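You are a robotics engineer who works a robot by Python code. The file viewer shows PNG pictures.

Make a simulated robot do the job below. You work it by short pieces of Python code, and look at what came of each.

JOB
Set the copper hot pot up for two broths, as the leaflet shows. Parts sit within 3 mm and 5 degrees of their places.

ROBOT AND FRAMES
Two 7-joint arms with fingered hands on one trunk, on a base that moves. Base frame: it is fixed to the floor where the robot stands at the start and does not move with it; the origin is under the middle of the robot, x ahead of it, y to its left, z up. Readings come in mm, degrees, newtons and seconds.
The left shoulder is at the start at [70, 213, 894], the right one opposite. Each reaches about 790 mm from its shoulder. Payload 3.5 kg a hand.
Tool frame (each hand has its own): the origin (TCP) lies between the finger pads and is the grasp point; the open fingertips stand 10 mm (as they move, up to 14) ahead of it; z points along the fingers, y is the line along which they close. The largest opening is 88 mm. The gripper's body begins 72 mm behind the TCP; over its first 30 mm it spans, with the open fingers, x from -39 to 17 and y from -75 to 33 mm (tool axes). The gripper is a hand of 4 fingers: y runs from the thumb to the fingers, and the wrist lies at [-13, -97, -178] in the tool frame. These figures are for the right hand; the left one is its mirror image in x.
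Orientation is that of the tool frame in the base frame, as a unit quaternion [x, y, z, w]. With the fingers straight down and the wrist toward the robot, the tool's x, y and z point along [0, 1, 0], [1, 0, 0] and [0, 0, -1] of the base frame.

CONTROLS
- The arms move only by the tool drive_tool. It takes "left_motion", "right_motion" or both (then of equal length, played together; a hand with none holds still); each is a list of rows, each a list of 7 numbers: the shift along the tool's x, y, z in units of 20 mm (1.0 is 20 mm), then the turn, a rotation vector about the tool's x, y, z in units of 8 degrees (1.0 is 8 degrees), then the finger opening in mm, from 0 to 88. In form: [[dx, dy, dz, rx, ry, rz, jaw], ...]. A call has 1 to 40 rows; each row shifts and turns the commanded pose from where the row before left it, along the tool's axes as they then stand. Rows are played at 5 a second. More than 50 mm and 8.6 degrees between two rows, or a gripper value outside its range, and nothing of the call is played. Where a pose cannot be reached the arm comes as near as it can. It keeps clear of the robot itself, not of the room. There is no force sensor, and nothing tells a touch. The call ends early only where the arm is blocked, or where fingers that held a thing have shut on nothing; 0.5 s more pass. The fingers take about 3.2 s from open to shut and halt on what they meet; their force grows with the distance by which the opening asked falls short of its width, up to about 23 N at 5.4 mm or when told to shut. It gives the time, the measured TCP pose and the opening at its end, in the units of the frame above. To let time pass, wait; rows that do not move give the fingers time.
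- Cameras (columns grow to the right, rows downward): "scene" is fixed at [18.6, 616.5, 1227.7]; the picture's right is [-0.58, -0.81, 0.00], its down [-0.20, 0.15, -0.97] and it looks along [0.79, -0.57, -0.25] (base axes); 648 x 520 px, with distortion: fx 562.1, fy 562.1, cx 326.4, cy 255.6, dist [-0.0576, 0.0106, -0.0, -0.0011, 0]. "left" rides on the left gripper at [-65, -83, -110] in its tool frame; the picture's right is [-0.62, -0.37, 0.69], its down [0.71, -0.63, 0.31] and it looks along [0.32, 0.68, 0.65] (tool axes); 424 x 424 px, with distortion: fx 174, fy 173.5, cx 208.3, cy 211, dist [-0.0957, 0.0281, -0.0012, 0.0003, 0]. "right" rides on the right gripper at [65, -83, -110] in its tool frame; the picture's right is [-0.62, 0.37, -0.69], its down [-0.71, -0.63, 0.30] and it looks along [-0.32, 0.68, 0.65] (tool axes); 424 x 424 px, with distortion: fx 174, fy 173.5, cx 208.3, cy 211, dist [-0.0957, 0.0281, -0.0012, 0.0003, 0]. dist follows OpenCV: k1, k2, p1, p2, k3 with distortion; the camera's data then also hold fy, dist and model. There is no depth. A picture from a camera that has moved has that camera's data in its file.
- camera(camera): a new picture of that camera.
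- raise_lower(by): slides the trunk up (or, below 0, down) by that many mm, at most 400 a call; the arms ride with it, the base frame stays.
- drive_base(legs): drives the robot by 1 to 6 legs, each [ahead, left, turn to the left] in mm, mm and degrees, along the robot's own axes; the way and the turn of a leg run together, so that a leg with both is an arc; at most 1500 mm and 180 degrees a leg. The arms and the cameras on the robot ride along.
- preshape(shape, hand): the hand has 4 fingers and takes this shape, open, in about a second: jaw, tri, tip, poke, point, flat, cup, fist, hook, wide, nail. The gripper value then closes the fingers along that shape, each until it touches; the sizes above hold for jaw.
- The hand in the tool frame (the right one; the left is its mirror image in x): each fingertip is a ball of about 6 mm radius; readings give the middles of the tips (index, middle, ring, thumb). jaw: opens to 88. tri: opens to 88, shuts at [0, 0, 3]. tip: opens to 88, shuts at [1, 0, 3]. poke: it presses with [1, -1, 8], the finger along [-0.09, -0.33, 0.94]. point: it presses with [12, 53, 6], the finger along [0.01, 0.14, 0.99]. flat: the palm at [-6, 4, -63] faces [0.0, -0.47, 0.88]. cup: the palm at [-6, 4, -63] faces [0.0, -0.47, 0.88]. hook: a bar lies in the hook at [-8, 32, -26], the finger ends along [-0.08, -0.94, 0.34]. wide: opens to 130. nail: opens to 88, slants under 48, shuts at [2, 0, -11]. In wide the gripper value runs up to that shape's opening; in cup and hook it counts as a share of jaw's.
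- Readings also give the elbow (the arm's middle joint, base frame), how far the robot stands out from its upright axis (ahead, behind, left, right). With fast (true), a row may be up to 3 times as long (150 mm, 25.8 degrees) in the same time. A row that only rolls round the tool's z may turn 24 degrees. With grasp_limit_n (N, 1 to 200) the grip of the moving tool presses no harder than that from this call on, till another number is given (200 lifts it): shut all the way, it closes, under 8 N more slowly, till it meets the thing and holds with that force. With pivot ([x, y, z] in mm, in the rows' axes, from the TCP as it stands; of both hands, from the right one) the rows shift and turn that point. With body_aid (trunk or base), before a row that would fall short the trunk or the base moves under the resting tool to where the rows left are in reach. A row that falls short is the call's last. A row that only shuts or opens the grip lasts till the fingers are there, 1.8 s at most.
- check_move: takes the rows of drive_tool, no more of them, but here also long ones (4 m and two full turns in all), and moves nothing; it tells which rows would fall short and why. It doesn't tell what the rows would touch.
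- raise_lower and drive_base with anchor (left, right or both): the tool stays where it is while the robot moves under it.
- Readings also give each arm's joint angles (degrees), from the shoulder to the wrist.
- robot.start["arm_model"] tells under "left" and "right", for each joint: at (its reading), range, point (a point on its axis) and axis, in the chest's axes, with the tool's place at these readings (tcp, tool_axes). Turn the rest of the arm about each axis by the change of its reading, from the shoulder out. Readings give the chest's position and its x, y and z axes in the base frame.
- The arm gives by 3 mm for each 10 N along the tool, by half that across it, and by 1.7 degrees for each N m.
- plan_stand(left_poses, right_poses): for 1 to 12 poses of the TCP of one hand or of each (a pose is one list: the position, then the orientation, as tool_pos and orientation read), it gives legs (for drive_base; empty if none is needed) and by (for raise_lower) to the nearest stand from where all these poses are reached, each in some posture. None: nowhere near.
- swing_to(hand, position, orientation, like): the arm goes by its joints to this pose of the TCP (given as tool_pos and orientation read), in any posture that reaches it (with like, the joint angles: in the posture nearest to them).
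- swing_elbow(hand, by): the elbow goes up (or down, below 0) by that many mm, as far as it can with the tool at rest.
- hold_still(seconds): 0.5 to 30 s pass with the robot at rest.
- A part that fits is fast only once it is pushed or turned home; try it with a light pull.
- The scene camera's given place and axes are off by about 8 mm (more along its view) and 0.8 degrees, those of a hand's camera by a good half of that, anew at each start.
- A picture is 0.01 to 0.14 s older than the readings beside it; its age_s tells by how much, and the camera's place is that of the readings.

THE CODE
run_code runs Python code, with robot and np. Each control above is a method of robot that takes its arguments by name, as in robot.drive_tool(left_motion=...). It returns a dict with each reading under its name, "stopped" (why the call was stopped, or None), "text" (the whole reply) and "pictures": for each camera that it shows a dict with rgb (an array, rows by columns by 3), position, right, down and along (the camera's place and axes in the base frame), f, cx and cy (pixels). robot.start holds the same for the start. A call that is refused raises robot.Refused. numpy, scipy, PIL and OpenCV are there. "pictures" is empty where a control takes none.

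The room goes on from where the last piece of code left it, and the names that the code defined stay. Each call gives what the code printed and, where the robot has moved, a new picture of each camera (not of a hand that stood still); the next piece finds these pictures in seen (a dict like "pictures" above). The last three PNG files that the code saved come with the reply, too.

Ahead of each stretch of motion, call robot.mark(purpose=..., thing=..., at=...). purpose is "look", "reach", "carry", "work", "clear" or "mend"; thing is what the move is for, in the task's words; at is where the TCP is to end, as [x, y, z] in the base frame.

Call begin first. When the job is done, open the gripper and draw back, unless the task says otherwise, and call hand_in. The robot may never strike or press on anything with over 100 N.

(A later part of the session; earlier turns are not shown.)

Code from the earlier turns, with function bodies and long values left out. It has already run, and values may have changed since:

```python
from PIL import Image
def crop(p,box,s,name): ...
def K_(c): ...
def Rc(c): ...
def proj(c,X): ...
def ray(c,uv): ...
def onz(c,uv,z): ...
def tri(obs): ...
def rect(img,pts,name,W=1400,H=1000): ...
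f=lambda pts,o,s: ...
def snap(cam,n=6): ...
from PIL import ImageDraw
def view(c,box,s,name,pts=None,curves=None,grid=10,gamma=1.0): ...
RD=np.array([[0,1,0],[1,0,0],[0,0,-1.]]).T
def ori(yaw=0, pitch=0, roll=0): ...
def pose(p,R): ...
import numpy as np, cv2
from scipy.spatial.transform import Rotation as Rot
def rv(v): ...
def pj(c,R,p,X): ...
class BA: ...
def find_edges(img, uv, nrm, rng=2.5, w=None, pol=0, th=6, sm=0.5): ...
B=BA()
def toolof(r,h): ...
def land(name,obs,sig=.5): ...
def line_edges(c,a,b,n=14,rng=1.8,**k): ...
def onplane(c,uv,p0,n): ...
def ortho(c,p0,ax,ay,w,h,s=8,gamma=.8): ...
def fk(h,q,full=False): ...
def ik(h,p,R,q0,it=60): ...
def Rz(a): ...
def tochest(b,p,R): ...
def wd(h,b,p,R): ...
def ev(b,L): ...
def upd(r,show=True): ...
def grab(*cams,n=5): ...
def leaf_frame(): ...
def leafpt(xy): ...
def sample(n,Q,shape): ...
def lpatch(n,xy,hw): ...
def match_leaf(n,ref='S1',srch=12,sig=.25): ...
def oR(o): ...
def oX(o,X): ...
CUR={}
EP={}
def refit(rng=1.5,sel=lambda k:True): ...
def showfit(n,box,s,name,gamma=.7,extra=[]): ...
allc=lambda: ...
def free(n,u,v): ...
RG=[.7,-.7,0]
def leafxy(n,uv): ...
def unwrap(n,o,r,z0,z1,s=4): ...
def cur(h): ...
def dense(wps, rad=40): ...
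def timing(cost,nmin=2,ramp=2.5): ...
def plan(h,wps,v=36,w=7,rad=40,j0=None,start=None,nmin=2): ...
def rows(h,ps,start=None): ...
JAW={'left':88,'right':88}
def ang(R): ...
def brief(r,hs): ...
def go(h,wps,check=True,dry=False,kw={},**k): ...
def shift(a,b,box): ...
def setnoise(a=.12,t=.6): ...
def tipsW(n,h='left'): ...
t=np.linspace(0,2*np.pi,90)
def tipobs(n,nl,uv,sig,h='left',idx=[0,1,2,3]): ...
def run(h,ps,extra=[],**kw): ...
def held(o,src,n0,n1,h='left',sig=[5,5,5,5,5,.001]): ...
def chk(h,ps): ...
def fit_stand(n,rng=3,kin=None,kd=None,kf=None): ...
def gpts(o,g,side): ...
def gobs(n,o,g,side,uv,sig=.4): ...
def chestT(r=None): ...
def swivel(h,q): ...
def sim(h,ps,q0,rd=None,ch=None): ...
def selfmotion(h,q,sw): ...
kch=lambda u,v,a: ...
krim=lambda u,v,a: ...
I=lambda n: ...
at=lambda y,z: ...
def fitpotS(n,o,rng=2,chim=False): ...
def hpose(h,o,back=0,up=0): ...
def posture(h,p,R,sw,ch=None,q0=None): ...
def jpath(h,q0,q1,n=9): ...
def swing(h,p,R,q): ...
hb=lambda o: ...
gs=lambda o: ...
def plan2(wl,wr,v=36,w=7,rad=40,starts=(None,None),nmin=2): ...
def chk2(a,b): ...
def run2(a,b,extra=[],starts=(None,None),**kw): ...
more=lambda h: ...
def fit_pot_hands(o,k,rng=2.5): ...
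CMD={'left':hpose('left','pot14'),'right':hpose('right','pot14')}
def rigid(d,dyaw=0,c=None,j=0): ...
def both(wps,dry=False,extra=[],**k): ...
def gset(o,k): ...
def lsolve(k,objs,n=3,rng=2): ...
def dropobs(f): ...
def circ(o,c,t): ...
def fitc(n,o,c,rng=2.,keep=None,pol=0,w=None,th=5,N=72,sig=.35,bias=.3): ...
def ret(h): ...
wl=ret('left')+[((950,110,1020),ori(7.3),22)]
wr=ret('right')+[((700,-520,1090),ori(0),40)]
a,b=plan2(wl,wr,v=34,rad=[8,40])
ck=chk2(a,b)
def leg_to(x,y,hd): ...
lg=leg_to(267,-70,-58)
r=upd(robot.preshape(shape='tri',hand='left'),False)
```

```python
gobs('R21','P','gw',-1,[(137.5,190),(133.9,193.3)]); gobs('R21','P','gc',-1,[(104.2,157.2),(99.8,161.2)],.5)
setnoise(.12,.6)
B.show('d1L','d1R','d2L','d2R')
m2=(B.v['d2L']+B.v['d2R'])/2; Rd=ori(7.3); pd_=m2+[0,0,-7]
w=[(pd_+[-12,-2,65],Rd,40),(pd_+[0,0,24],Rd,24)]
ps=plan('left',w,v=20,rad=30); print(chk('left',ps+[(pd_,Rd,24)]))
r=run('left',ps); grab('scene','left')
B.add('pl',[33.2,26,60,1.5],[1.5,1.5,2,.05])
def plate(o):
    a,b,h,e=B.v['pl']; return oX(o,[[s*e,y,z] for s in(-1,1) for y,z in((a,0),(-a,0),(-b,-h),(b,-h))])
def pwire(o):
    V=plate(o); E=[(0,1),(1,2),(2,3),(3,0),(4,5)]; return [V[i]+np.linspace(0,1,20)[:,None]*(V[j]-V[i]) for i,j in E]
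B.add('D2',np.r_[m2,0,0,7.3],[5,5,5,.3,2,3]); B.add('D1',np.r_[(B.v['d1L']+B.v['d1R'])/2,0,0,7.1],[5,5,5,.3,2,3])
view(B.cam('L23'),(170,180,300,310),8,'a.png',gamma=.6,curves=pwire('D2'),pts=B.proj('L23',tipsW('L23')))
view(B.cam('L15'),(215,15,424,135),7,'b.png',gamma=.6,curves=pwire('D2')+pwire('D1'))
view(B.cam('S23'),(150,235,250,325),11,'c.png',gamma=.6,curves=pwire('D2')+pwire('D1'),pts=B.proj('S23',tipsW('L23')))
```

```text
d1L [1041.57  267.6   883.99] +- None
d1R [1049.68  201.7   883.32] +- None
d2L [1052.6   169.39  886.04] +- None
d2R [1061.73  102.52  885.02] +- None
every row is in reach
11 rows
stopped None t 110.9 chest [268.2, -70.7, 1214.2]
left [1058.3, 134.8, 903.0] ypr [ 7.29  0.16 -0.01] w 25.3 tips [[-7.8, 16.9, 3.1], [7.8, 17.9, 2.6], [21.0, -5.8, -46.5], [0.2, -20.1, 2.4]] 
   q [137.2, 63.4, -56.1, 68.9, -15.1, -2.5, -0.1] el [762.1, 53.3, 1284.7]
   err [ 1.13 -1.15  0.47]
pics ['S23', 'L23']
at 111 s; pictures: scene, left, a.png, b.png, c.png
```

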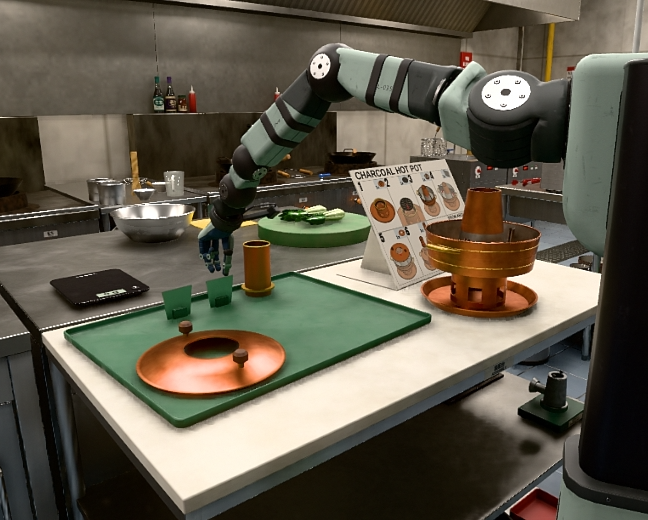

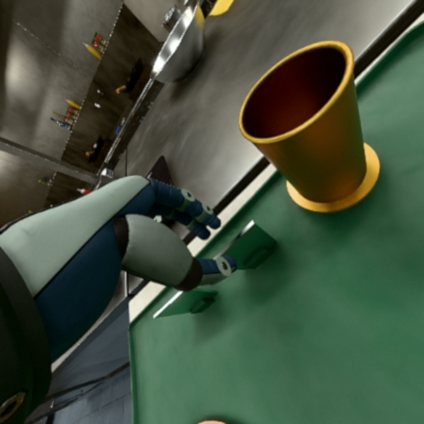

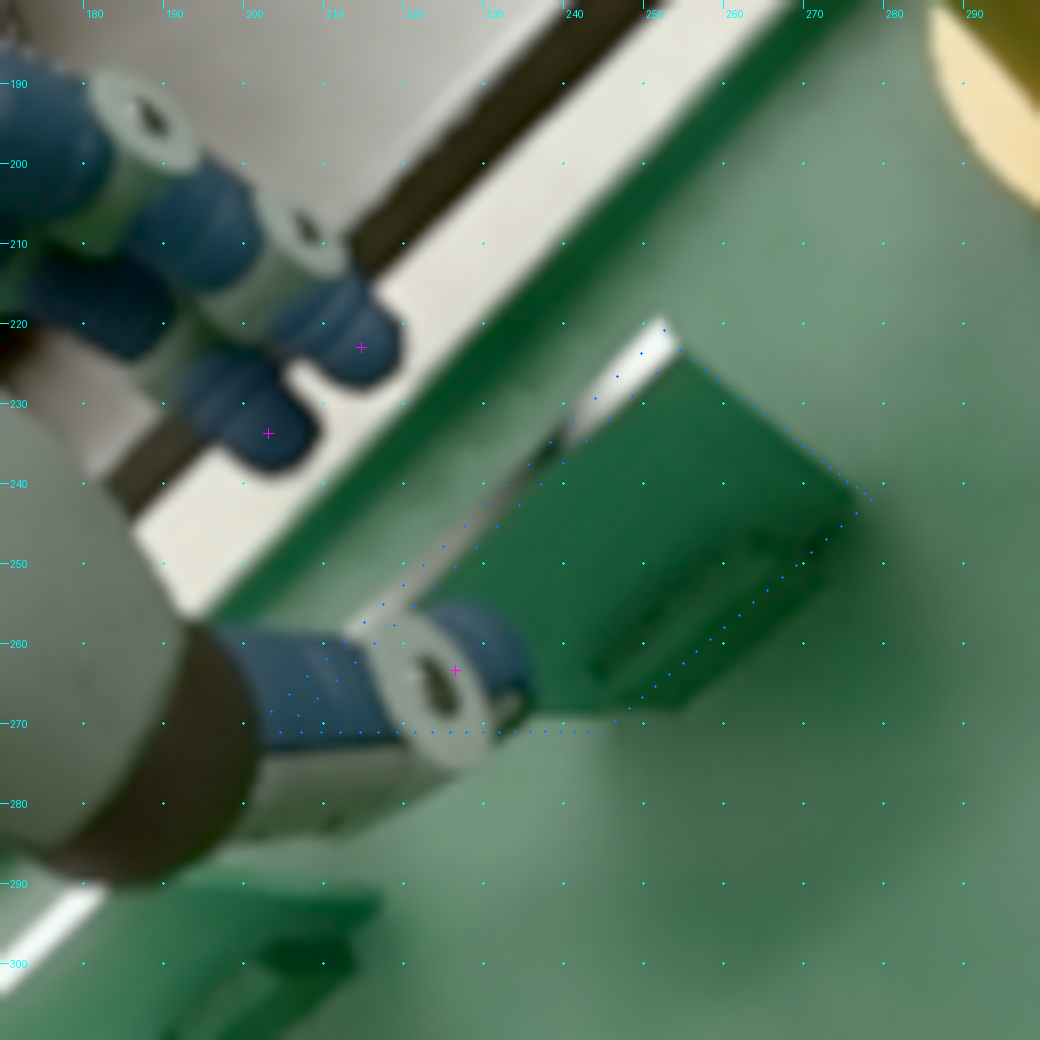

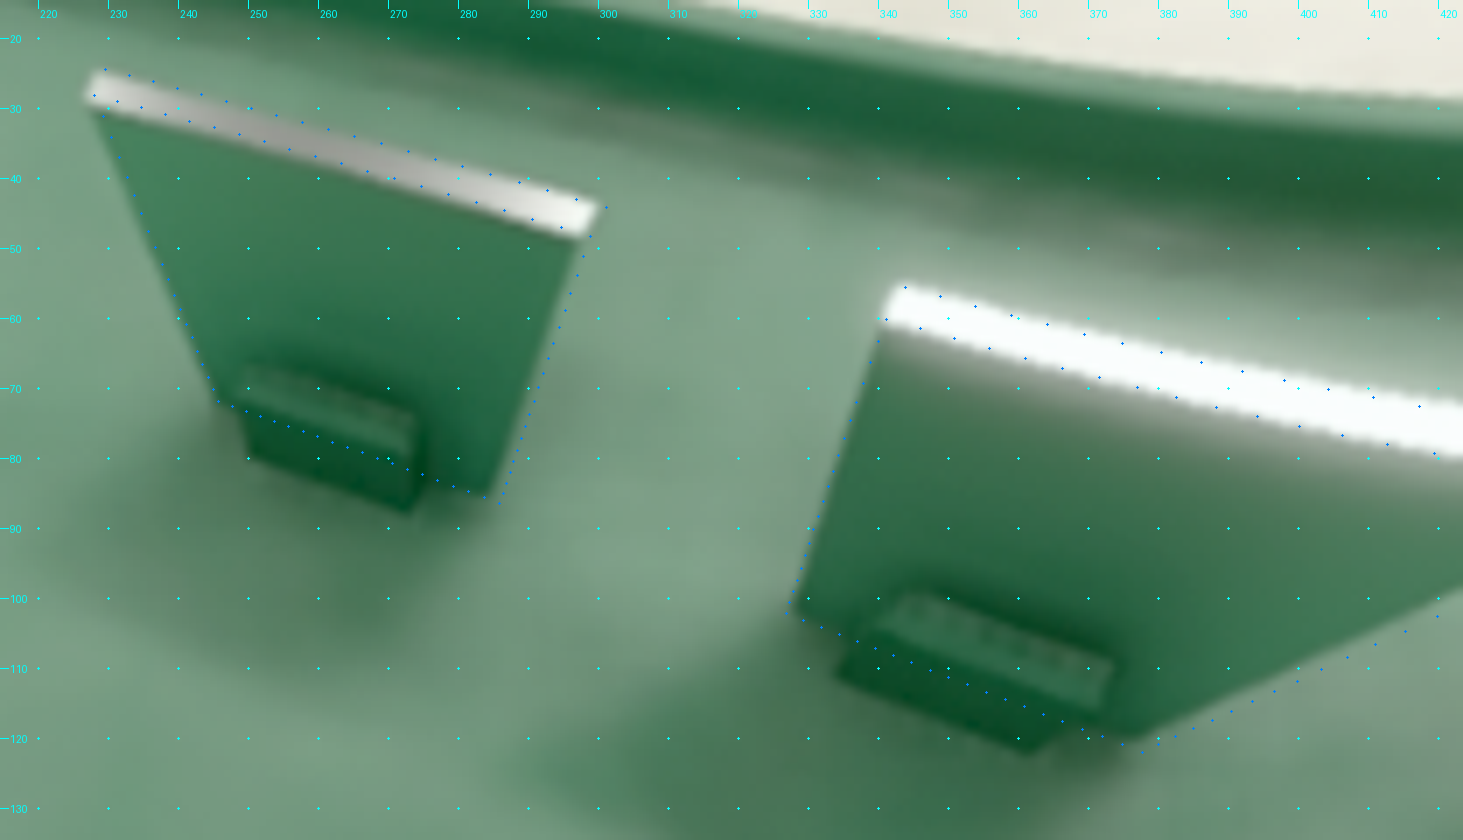

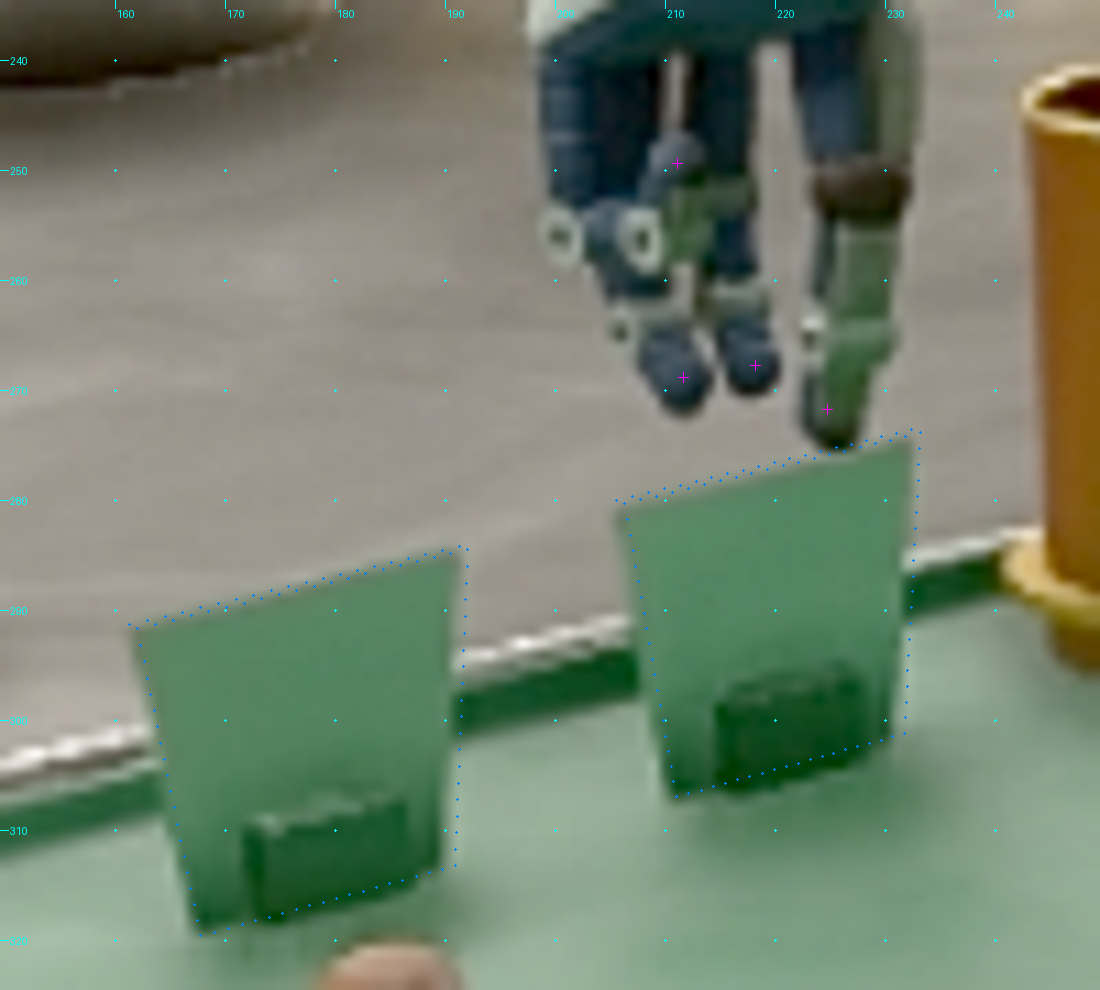

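```python
B.add('pl',[33,25.5,59.5,1.5,0],[1.5,1.5,2,.05,2])
def plate(o):
    a,b,h,e,k=B.v['pl']; return oX(o,[[s*e,y,z] for s in(-1,1) for y,z in((a,0),(-a,0),(-b+k,-h),(b+k,-h))])
SEG={}
def fitseg(n,o,i,j,rng=2,keep=None,tr=(.06,.94),w=None,pol=0,th=3,sig=.4):
    SEG[(n,o,i,j)]=dict(keep=keep,tr=tr,w=w,pol=pol,th=th,sig=sig)
    f=lambda t:(lambda V:V[i]+t[:,None]*(V[j]-V[i]))(plate(o))
    L=np.linalg.norm(np.diff(B.proj(n,f(np.array(tr))),axis=0)); t=np.linspace(*tr,max(3,min(24,int(L/1.8)))); uv=B.proj(n,f(t)); d=B.proj(n,f(t+.001))-uv; d/=np.linalg.norm(d,axis=1)[:,None]
    nr=np.c_[d[:,1],-d[:,0]]; nr*=np.sign(((uv-B.proj(n,plate(o).mean(0)))*nr).sum())
    e,ok,m=find_edges(B.pics[n]['c']['rgb'],uv,nr,rng,w=w,pol=pol,th=th)
    if keep: ok&=keep(uv[:,0],uv[:,1])
    t,e,nr=t[ok],e[ok],nr[ok]; B.edge('%s_%d%d'%(o,i,j),n,[o,'pl'],lambda:f(t),e,nr,sig); EP[(n,o,i,j)]=e
def reseg(rng=1.3,sel=lambda k:True):
    for k,kw in list(SEG.items()):
        if sel(k): fitseg(*k,rng=rng,**kw)
def showseg(n,box,s,name,objs,extra=[],gamma=.6):
    showfit(n,box,s,name,gamma,extra=extra+sum([pwire(o) for o in objs],[])); im=Image.open(name); d=ImageDraw.Draw(im)
    for k in SEG:
        if k[0]==n:
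            for u,v in EP[k]: x,y=(u-box[0]+.5)*s-.5,(v-box[1]+.5)*s-.5; d.ellipse([x-1.5,y-1.5,x+1.5,y+1.5],fill=(255,0,0))
    im.save(name)
for o in('D1','D2'):
    for n in('L15','L14','L3')+(('L4',) if o=='D1' else ()):
        for i,j,pol in((0,1,1),(4,5,-1),(1,2,1),(3,0,1)): fitseg(n,o,i,j,pol=pol,w=[1,0,0],sig=.5)
    for i,j in((0,1),(1,2),(3,0)): fitseg('S23',o,i,j,pol=1,w=[1,0,0],rng=1.5,sig=.5)
kt=lambda u,v:~((u<238)&(v>252))
for i,j,pol in((0,1,1),(1,2,1),(3,0,1)): fitseg('L23','D2',i,j,pol=pol,w=[1,0,0],keep=kt,rng=3)
fitseg('L23','D2',4,5,pol=-1,w=[1,0,0],keep=lambda u,v:u>243)
for n in('L23',): fitc(n,'ext','ex_in',pol=1,rng=4,sig=.7)
for i in range(2): B.solve(5); reseg(); refit(sel=lambda k:k[0]=='L23')
B.solve(5); B.show('c_scene','c_left','c_right','stand','P','ext','lid','pl','D1','D2','n_L23'); B.report(1.6)
showseg('L15',(215,15,424,135),7,'b.png',['D1','D2']); showseg('L23',(150,30,400,330),4,'a.png',['D1','D2'])
```

```text
c_scene [ 0.38 -0.3  -0.31  0.48  0.41 -3.76] +- [0.03 0.04 0.02 0.86 0.67 0.66]
c_left [0.64 0.26 0.36 0.81 0.24 8.11] +- [0.04 0.04 0.04 0.22 0.19 0.26]
c_right [ 0.45  0.34 -0.09 -4.49 -1.67 -2.06] +- [0.06 0.05 0.05 0.33 0.31 0.38]
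stand [ 759.34 -333.05  905.13    0.     -0.     -0.  ] +- [0.22 0.22 0.31 0.01 0.01 0.  ]
P [ 759.4  -331.9  1063.24    0.02    0.01   92.52] +- [0.32 0.35 0.33 0.03 0.03 0.27]
ext [1079.79   32.67  939.31    0.      0.      0.  ] +- [0.35 0.22 0.35 0.01 0.01 0.  ]
lid [813.85 270.82 830.82   0.     0.    -0.  ] +- [0.26 0.25 0.35 0.01 0.01 0.  ]
pl [33.07 25.47 59.49  1.74  0.01] +- [0.09 0.28 1.97 0.02 0.23]
D1 [1045.96  235.39  884.12   -0.05   -0.43    7.39] +- [0.29 0.28 0.39 0.2  0.24 0.15]
D2 [1059.08  136.14  884.05    0.16   -0.81    7.44] +- [0.29 0.24 0.42 0.21 0.32 0.17]
n_L23 [ 0.02 -0.12 -0.11 -0.04 -0.45  0.04] +- [0.08 0.09 0.09 0.19 0.18 0.19]
at 111 s; pictures: b.png, a.png
```

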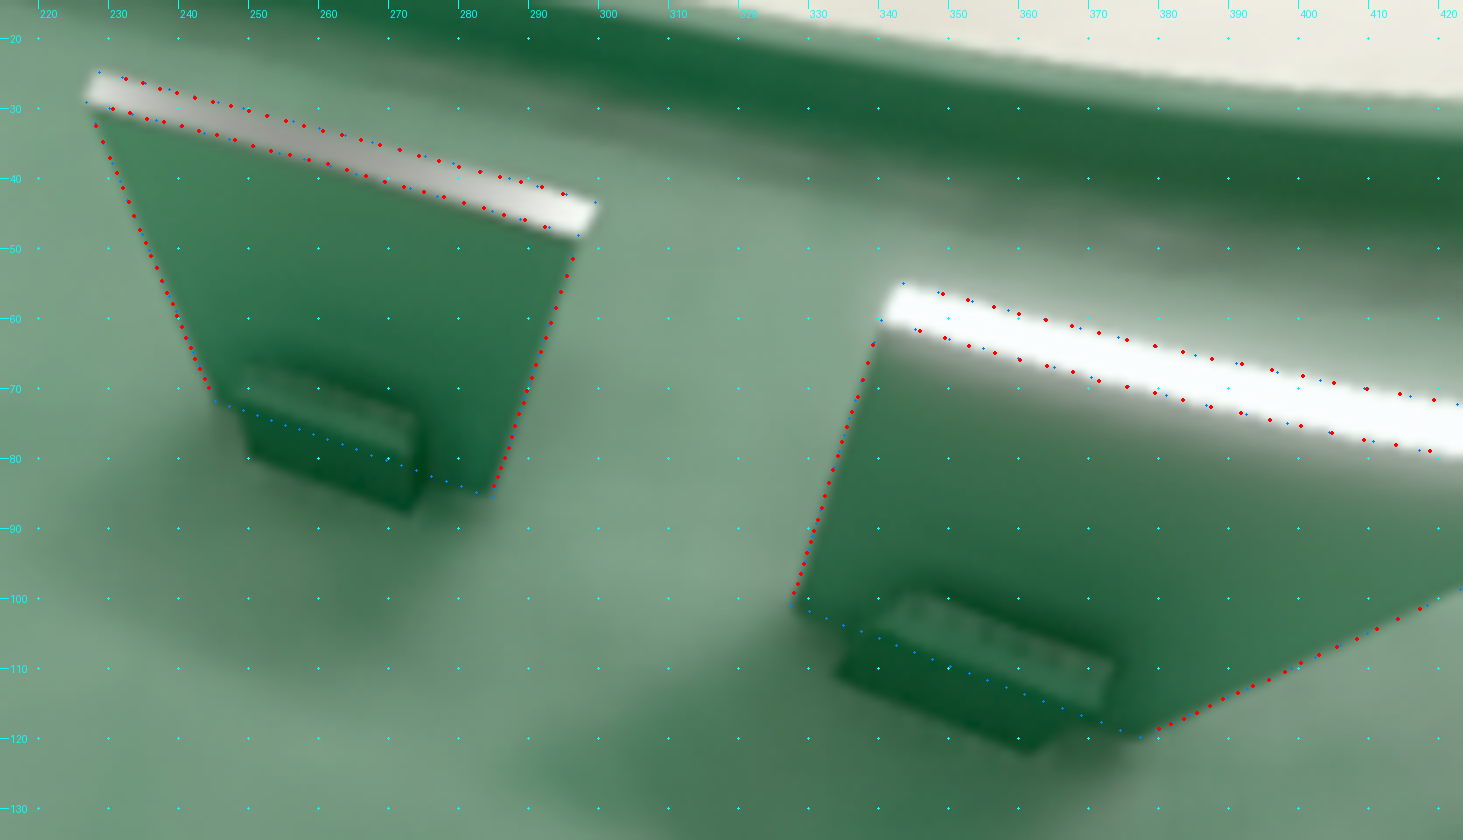

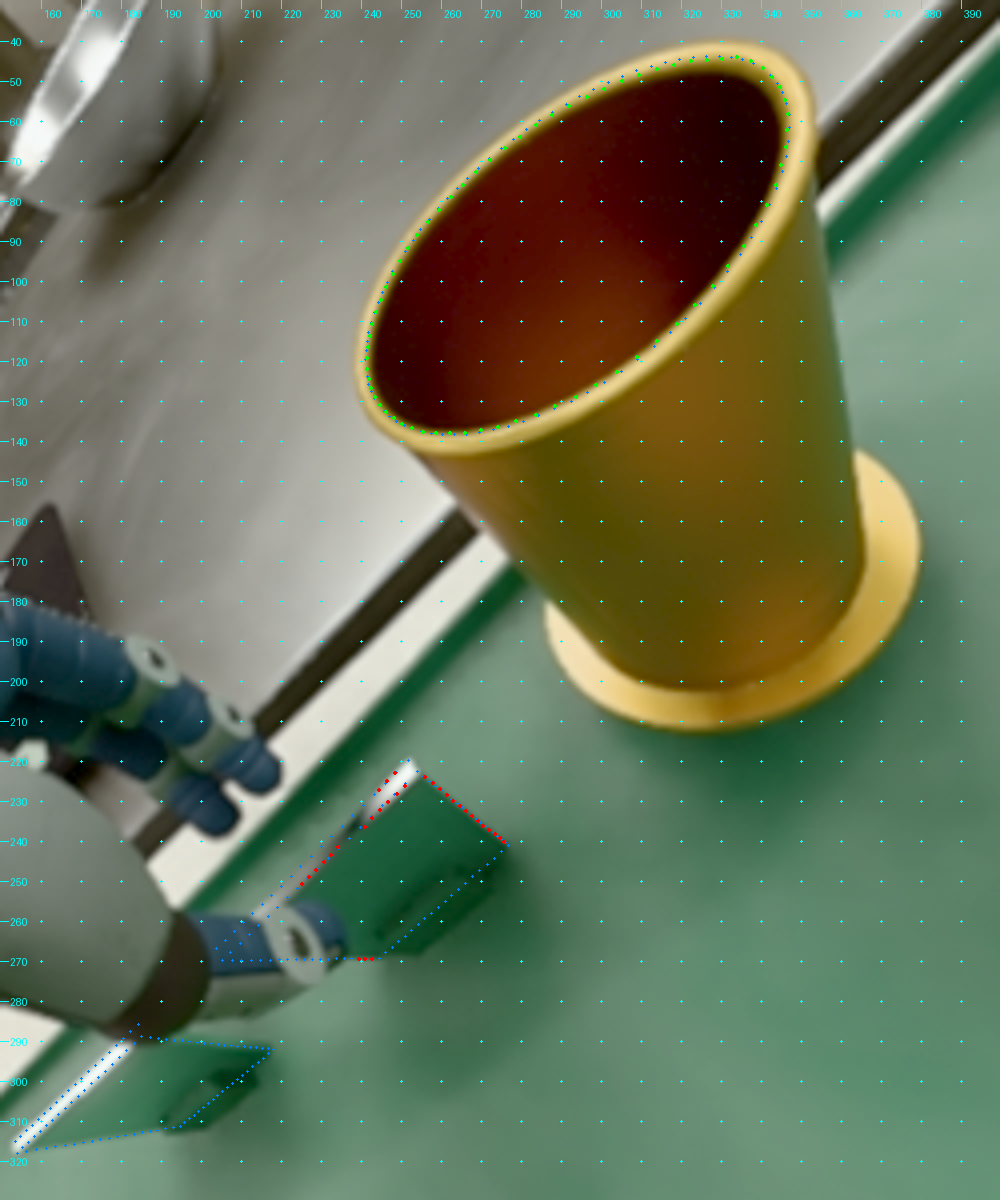

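```python
def run1(h,wps,extra=[],start=None,kw={},**k):
    s=start or CMD[h]; ps=plan(h,wps,start=s,**k); rw=rows(h,ps,s)+[[0,0,0,0,0,0,float(j)] for j in extra]
    ck=robot.check_move(**{h+'_motion':rw})['text'].split('\n')[0]
    if not ck.startswith('every'): print('NOT MOVED',ck); return None
    r=upd(robot.drive_tool(**{h+'_motion':rw},**kw),False); JAW[h]=rw[-1][6]; CMD[h]=ps[-1][:2]; print(len(rw),'rows'); brief(r,[h]); print('   err',cur(h)[0]-ps[-1][0],'swivel',swivel(h,r[h+'_joint angles']).round()); return r
Rd=ori(7.4); pd_=B.v['D2'][:3]+[0,0,-7]+.7*Rd[:,1]
r=run1('left',[(pd_,Rd,20)],[0],start=B.tool('L23'),v=12,kw=dict(grasp_limit_n=10))
grab('scene','left')
robot.mark(purpose='carry',thing='first divider',at=[763,-413,960])
r=run1('left',[(pd_+[0,0,25],Rd,0),(pd_+[-5,0,62],Rd,0)],v=16)
grab('scene','left')
held('D2h','D2','L24','L25',sig=[3,3,3,5,8,5])
view(B.cam('L25'),(170,180,300,310),8,'a.png',gamma=.6,curves=pwire('D2h'))
view(B.cam('S25'),(170,205,270,295),11,'c.png',gamma=.6,curves=pwire('D2h'))
```

```text
6 rows
stopped None t 113.9 chest [268.3, -70.7, 1214.1]
left [1059.6, 136.2, 876.4] ypr [ 7.29  0.16 -0.01] w 0.0 tips [[-8.2, 4.3, 3.2], [8.1, 3.8, 2.4], [20.6, -6.5, -49.6], [0.2, -6.5, 2.0]] 
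   q [132.2, 67.6, -48.9, 65.2, -12.8, -2.0, -2.1] el [763.6, 59.3, 1261.9]
   err [-0.17 -0.03 -0.65] swivel -5.0
pics ['S24', 'L24']
6 rows
stopped None t 115.5 chest [268.3, -70.8, 1214.1]
left [1056.0, 136.3, 940.0] ypr [ 7.29  0.16 -0.01] w 0.0 tips [[-6.6, 3.9, 2.8], [8.1, 3.8, 2.4], [21.0, -4.2, -54.8], [0.2, -6.5, 2.0]] 
   q [142.1, 58.4, -64.0, 72.5, -18.4, -3.8, 2.0] el [753.9, 42.6, 1311.9]
   err [1.23 0.07 0.95] swivel -10.0
pics ['S25', 'L25']
at 116 s; pictures: scene, left, a.png, c.png
```

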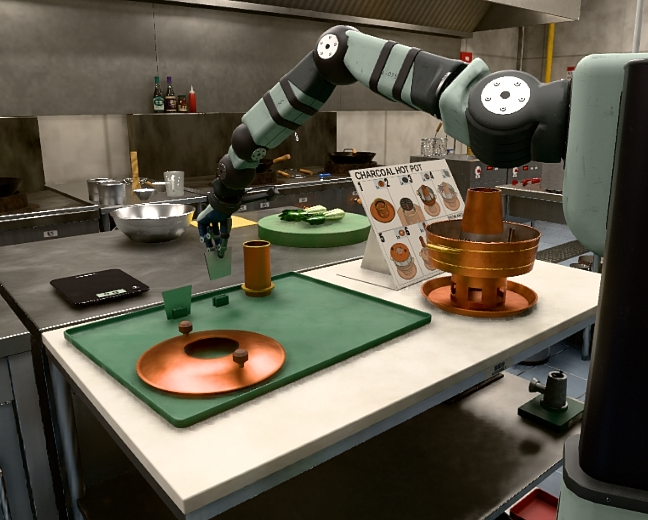

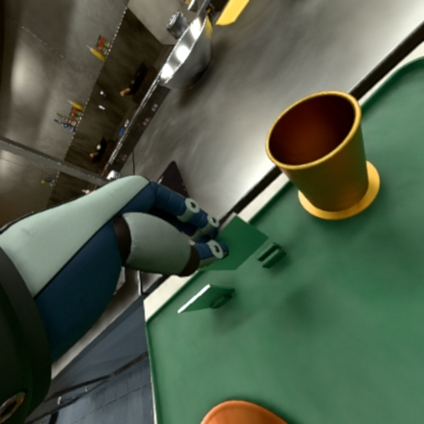

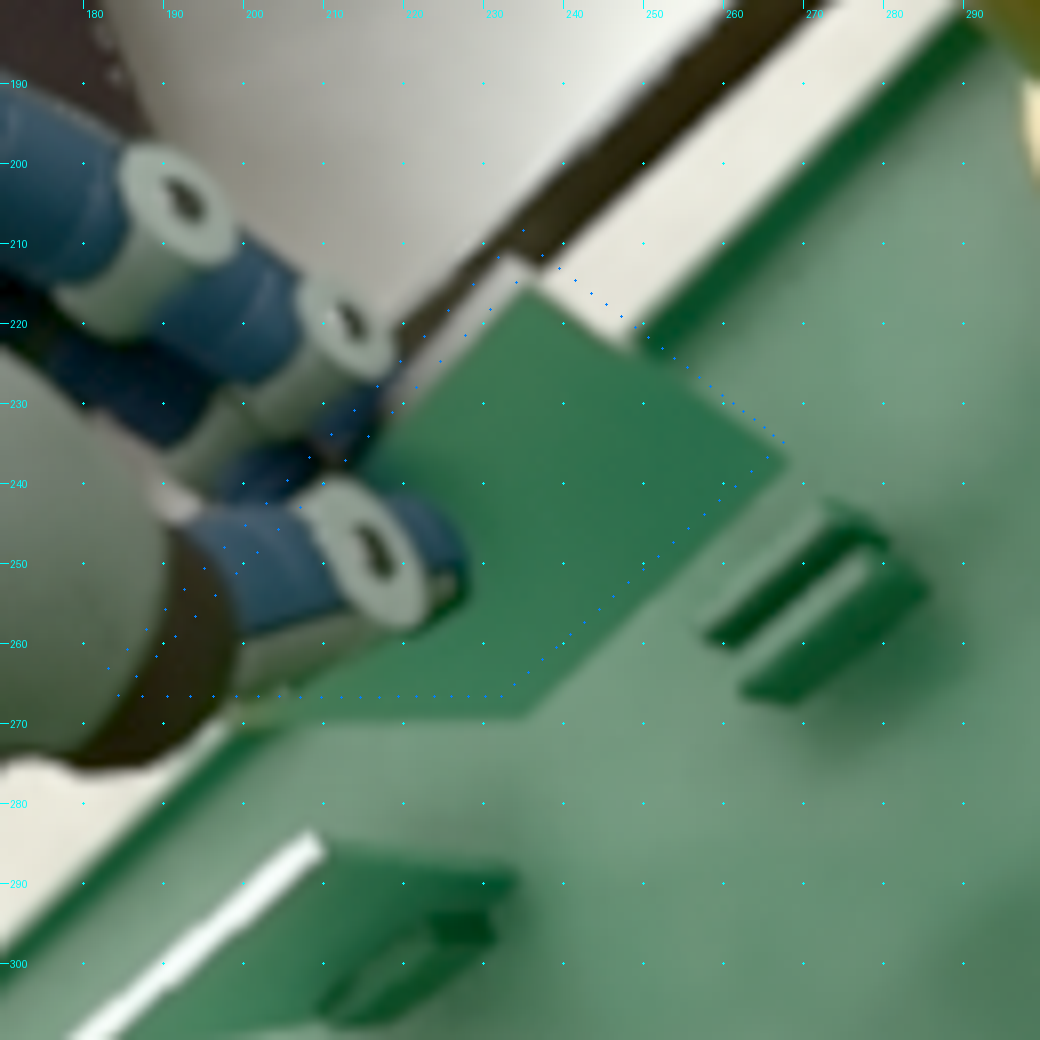

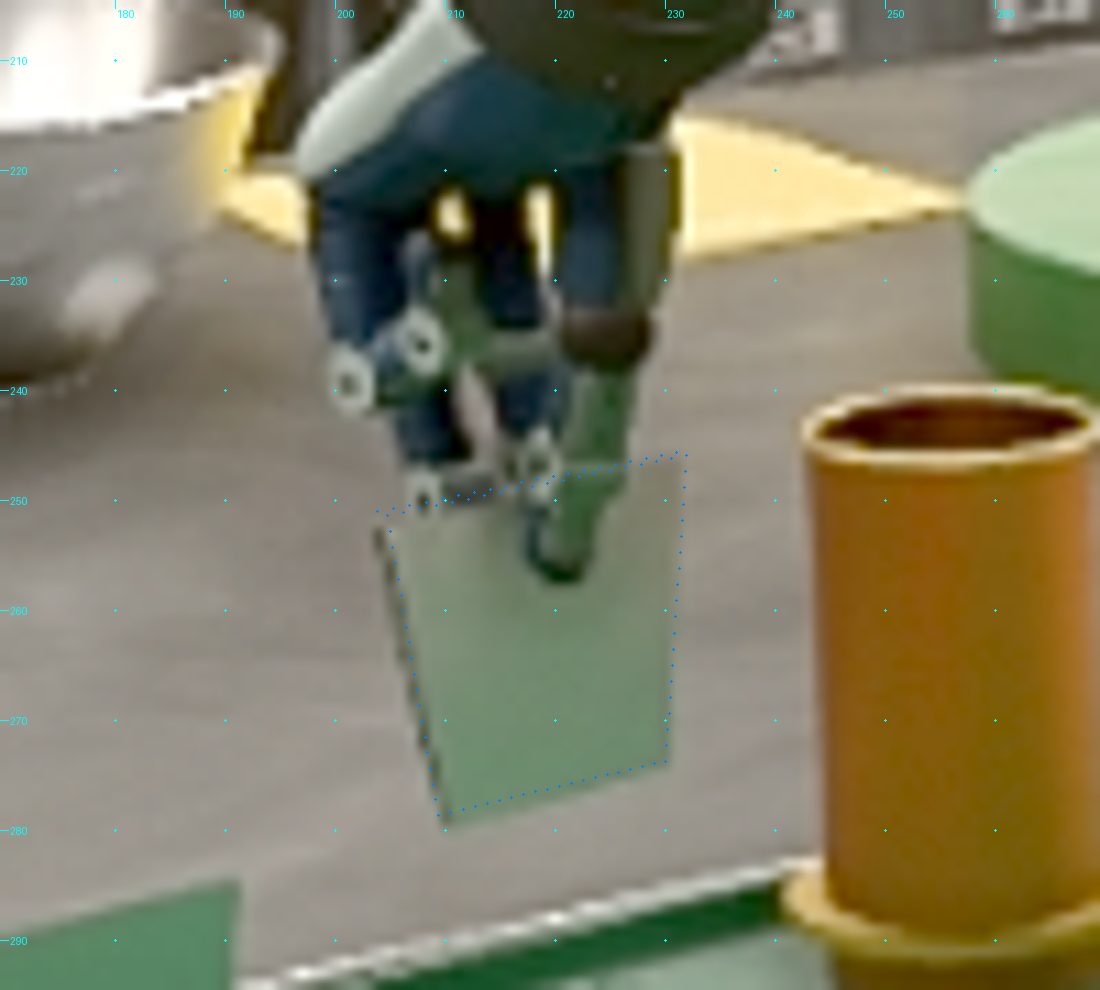

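```python
def slot(side): return oX('P',[side*81,0,B.v['fl_in'][1]+59.5])[0]
Rs=ori(B.v['P'][5]-90); ps_=slot(-1)+[0,0,-7]+1.2*Rs[:,1]; print(ps_)
w=[((1040,110,1035),ori(7),0),((965,-150,1055),ori(4),0),((870,-428,1055),Rs,0),((ps_[0],ps_[1]-3,1052),Rs,0),((ps_[0],ps_[1],1027),Rs,0)]
r=run1('left',w,v=36,rad=[50,100,55,15])
if r is not None:
    grab('scene','left')
    held('D2q','D2h','L25','L26',sig=[3,3,3,5,8,5])
    view(B.cam('L26'),(130,150,340,360),5,'a.png',gamma=.6,curves=pwire('D2q')+gs('P')+[circ('P',c,t) for c in('rim_in','tin','fl_in')])
    view(B.cam('S26'),(450,160,550,250),11,'c.png',gamma=.6,curves=pwire('D2q')+gs('P'))
```

```text
[ 764.15 -412.74  960.57]
24 rows
stopped None t 121.4 chest [265.6, -75.4, 1213.2]
left [764.3, -412.6, 1029.1] ypr [ 2.59 -0.08  0.08] w 0.0 tips [[-6.6, 3.9, 2.8], [8.1, 3.8, 2.4], [21.0, -4.2, -54.8], [0.2, -6.5, 2.0]] 
   q [137.4, -12.6, 3.6, 97.9, 31.0, -22.9, 56.6] el [539.6, -237.1, 1405.2]
   err [0.15 0.14 2.1 ] swivel -12.0
pics ['S26', 'L26']
at 121 s; pictures: scene, left, a.png, c.png
```

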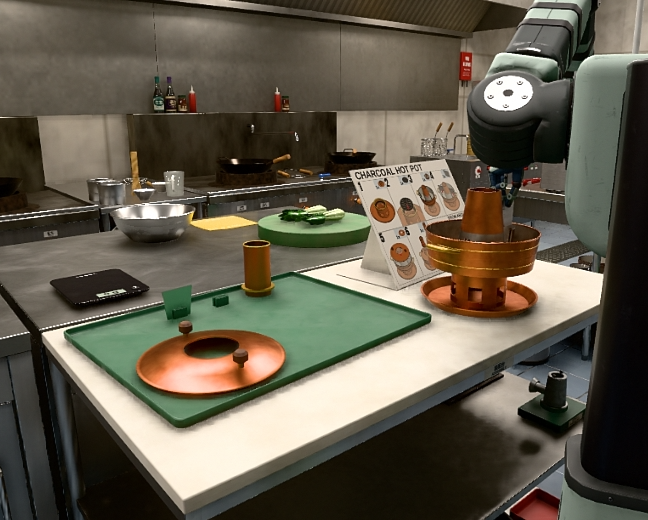

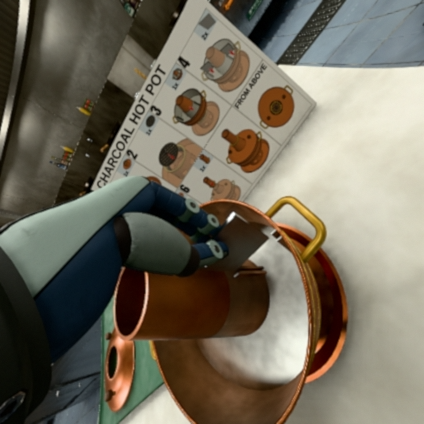

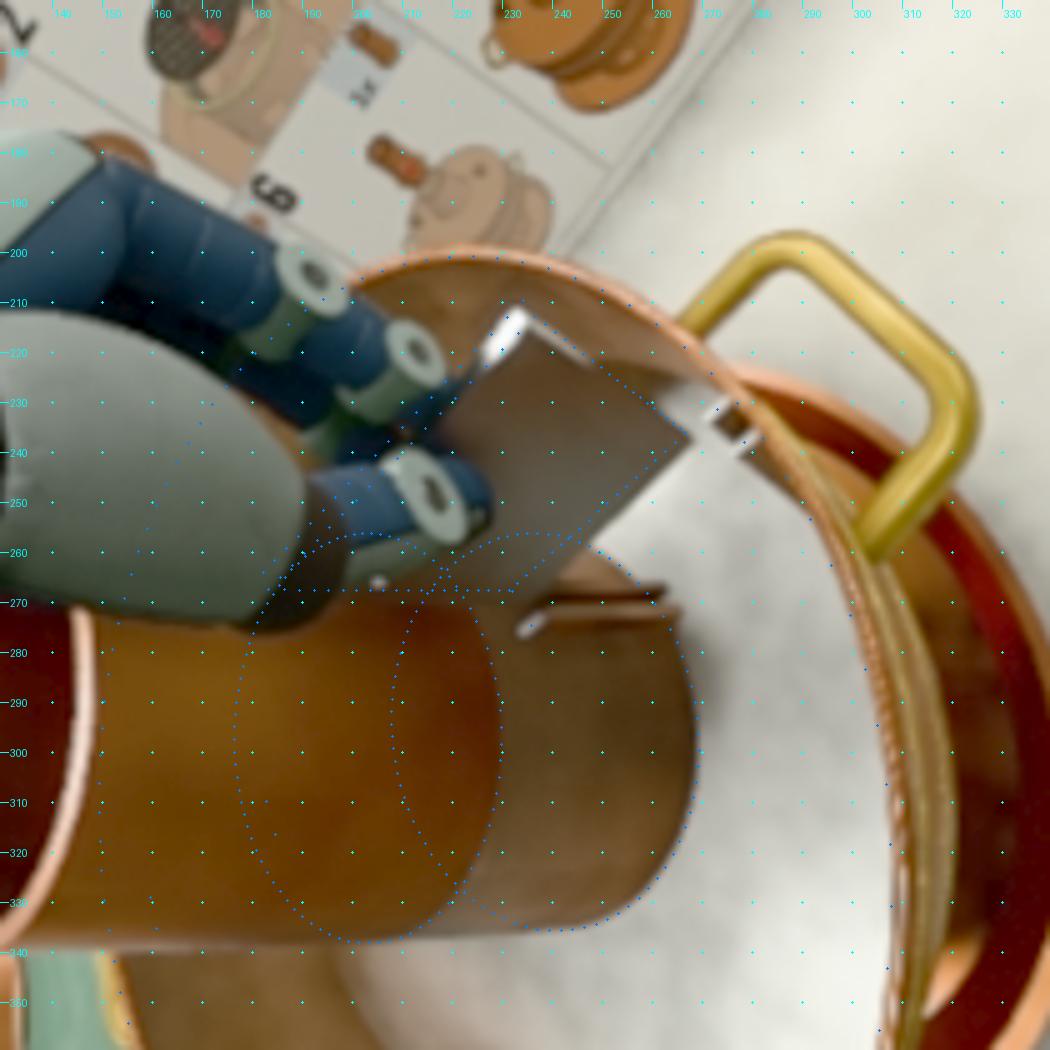

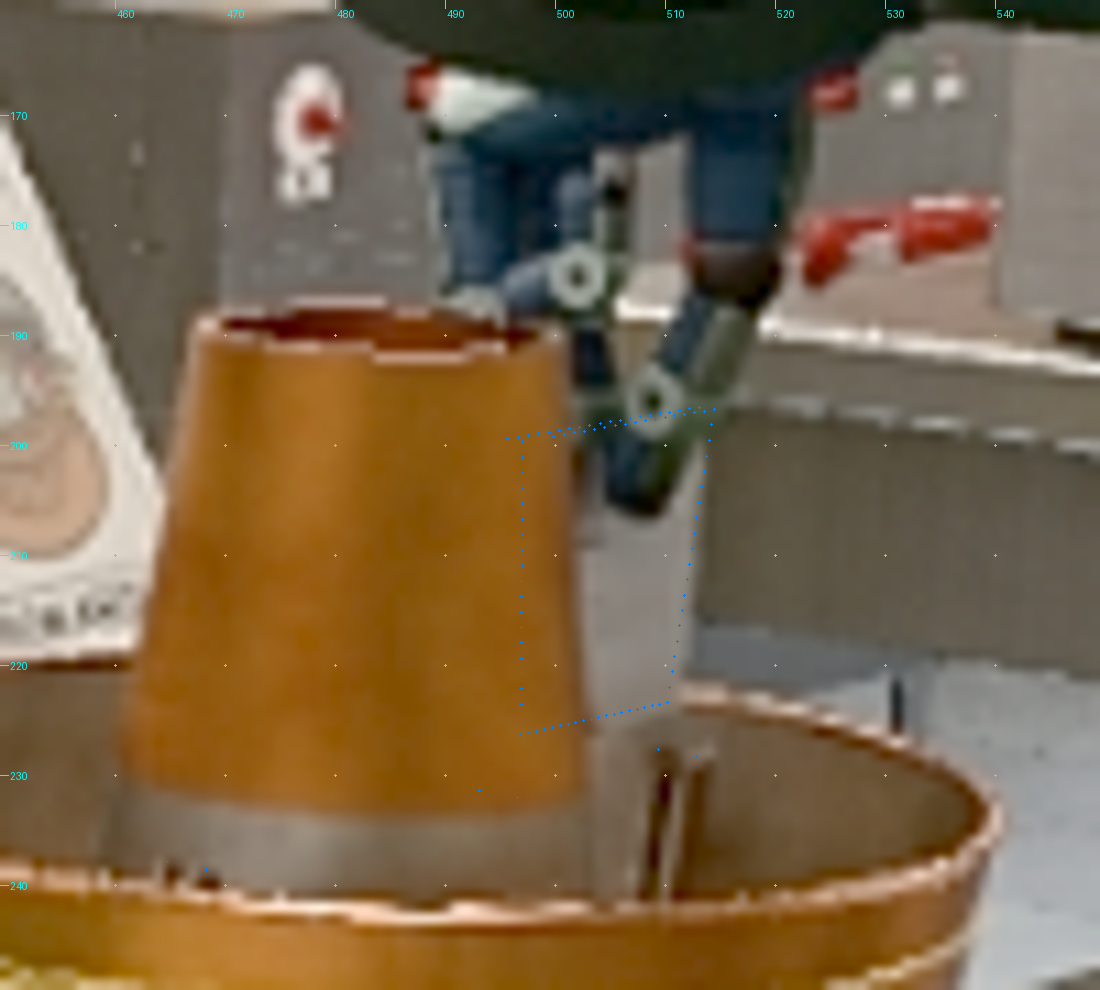

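```python
setnoise(.12,.7)
kh=lambda u,v:~((u<231)&(v>230)&(v<263))&(u>203)
def fit_inhand(k,o):
    L,S='L%d'%k,'S%d'%k
    fitseg(L,o,0,1,pol=1,w=RG,keep=lambda u,v:u>220,rng=3.5); fitseg(L,o,4,5,pol=-1,w=None,keep=lambda u,v:u>222,rng=3)
    for i,j in((1,2),(2,3),(3,0)): fitseg(L,o,i,j,pol=1,w=[1,0,0],keep=kh,rng=3.5)
    for i,j in((1,2),(2,3),(3,0)): fitseg(S,o,i,j,pol=-1 if (i,j)==(3,0) else 1,w=[0,1,0] if (i,j)==(3,0) else [1,0,0],rng=1.5,th=2,sig=.5,tr=(.45,.94) if (i,j)==(1,2) else (.06,.94))
def psolve(ks,objs,n=3):
    fr=objs+[x for x in B.v for k in ks if x in('n_L%d'%k,'n_R%d'%k) or x.startswith(('b_L%d_'%k,'b_R%d_'%k,'b_S%d_'%k))]; sel=lambda q:int(q[0][1:]) in ks
    for i in range(n): B.solve(6,free=fr); refit(sel=sel); reseg(sel=sel)
    B.solve(6,free=fr); B.show(*[x for x in fr if not x.startswith('b_')]); B.report(1.7)
fitc('L25','ext','ex_in',pol=1,rng=3,sig=.6)
for i,j,pol in((0,1,1),(4,5,-1),(1,2,1),(3,0,1)): fitseg('L25','D1',i,j,pol=pol,w=[1,0,0],sig=.5)
fitc('L25','lid','lid_out',pol=-1,w=RG,rng=3,N=160,sig=.7)
fit_inhand(25,'D2h'); psolve([25],['D2h','pl'])
def intool(o,n):
    p,R=B.tool(n); return R.T@(B.v[o][:3]-p),np.degrees(Rot.from_matrix(RD@R.T@oR(o)).as_rotvec())
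print(intool('D2h','L25'))
fitc('L26','P','rim_in',pol=1,rng=2,w=[1,0,0],keep=lambda u,v,a:((u>202)&(u<262)&(v<220))|(v>372),N=160,th=3,sig=.5)
fitc('L26','P','fl_in',pol=1,rng=2.5,keep=lambda u,v,a:(u>250)&(v>278),N=100,sig=.5); fitc('L26','P','tin',pol=1,w=[0,0,1],rng=2.5,keep=lambda u,v,a:(abs(a)<60)&(v>275),N=100,th=2,sig=.5)
fitc('L26','P','ch_in',pol=1,rng=2.5,keep=lambda u,v,a:v>278,sig=.5); match_leaf('L26')
for k in('lp0','lp1','lp2','lp3','lp8','lp11','lp12','lp13','lp14'): B.obs.pop((k,'L26'),None)
gobs('L26','P','gw',-1,[(272.7,231.2),(278.7,238.2)],.5)
psolve([26],[]); held('D2q','D2h','L25','L26'); print(B.v['D2q'],'slot',slot(-1),B.v['P'][5]-90)
print((plate('D2q').reshape(2,4,3).mean(0)-B.v['P'][:3])@oR('P'))
showseg('L25',(170,180,300,330),6,'a.png',['D2h','D1']); showseg('L26',(110,180,340,424),4.5,'b.png',['D2q'],extra=gs('P')); showseg('S25',(190,230,245,290),11,'c.png',['D2h'])
```

```text
D2h [1053.31  137.7   946.92   -2.22   -0.04    8.34] +- [0.4  0.24 0.54 0.31 0.42 0.23]
pl [33.06 25.33 60.44  1.75 -0.01] +- [0.07 0.1  0.63 0.02 0.07]
n_L25 [ 0.02 -0.13 -0.12 -0.3  -0.91  0.13] +- [0.08 0.1  0.06 0.18 0.13 0.19]
(array([ 2.58, -2.05, -6.8 ]), array([-2.19,  0.56,  1.17]))
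n_L26 [ 0.15  0.06 -0.    0.07  0.23 -0.22] +- [0.07 0.05 0.04 0.09 0.18 0.1 ]
[ 762.22 -409.9  1035.7    -1.99    0.58    3.76] slot [ 762.95 -412.79  967.57] 2.5183111101660387
[[ -45.03    1.33  -28.65]
 [-111.1    -0.12  -26.38]
 [-105.47    0.74  -87.05]
 [ -54.84    1.85  -88.78]]
at 121 s; pictures: a.png, b.png, c.png
```

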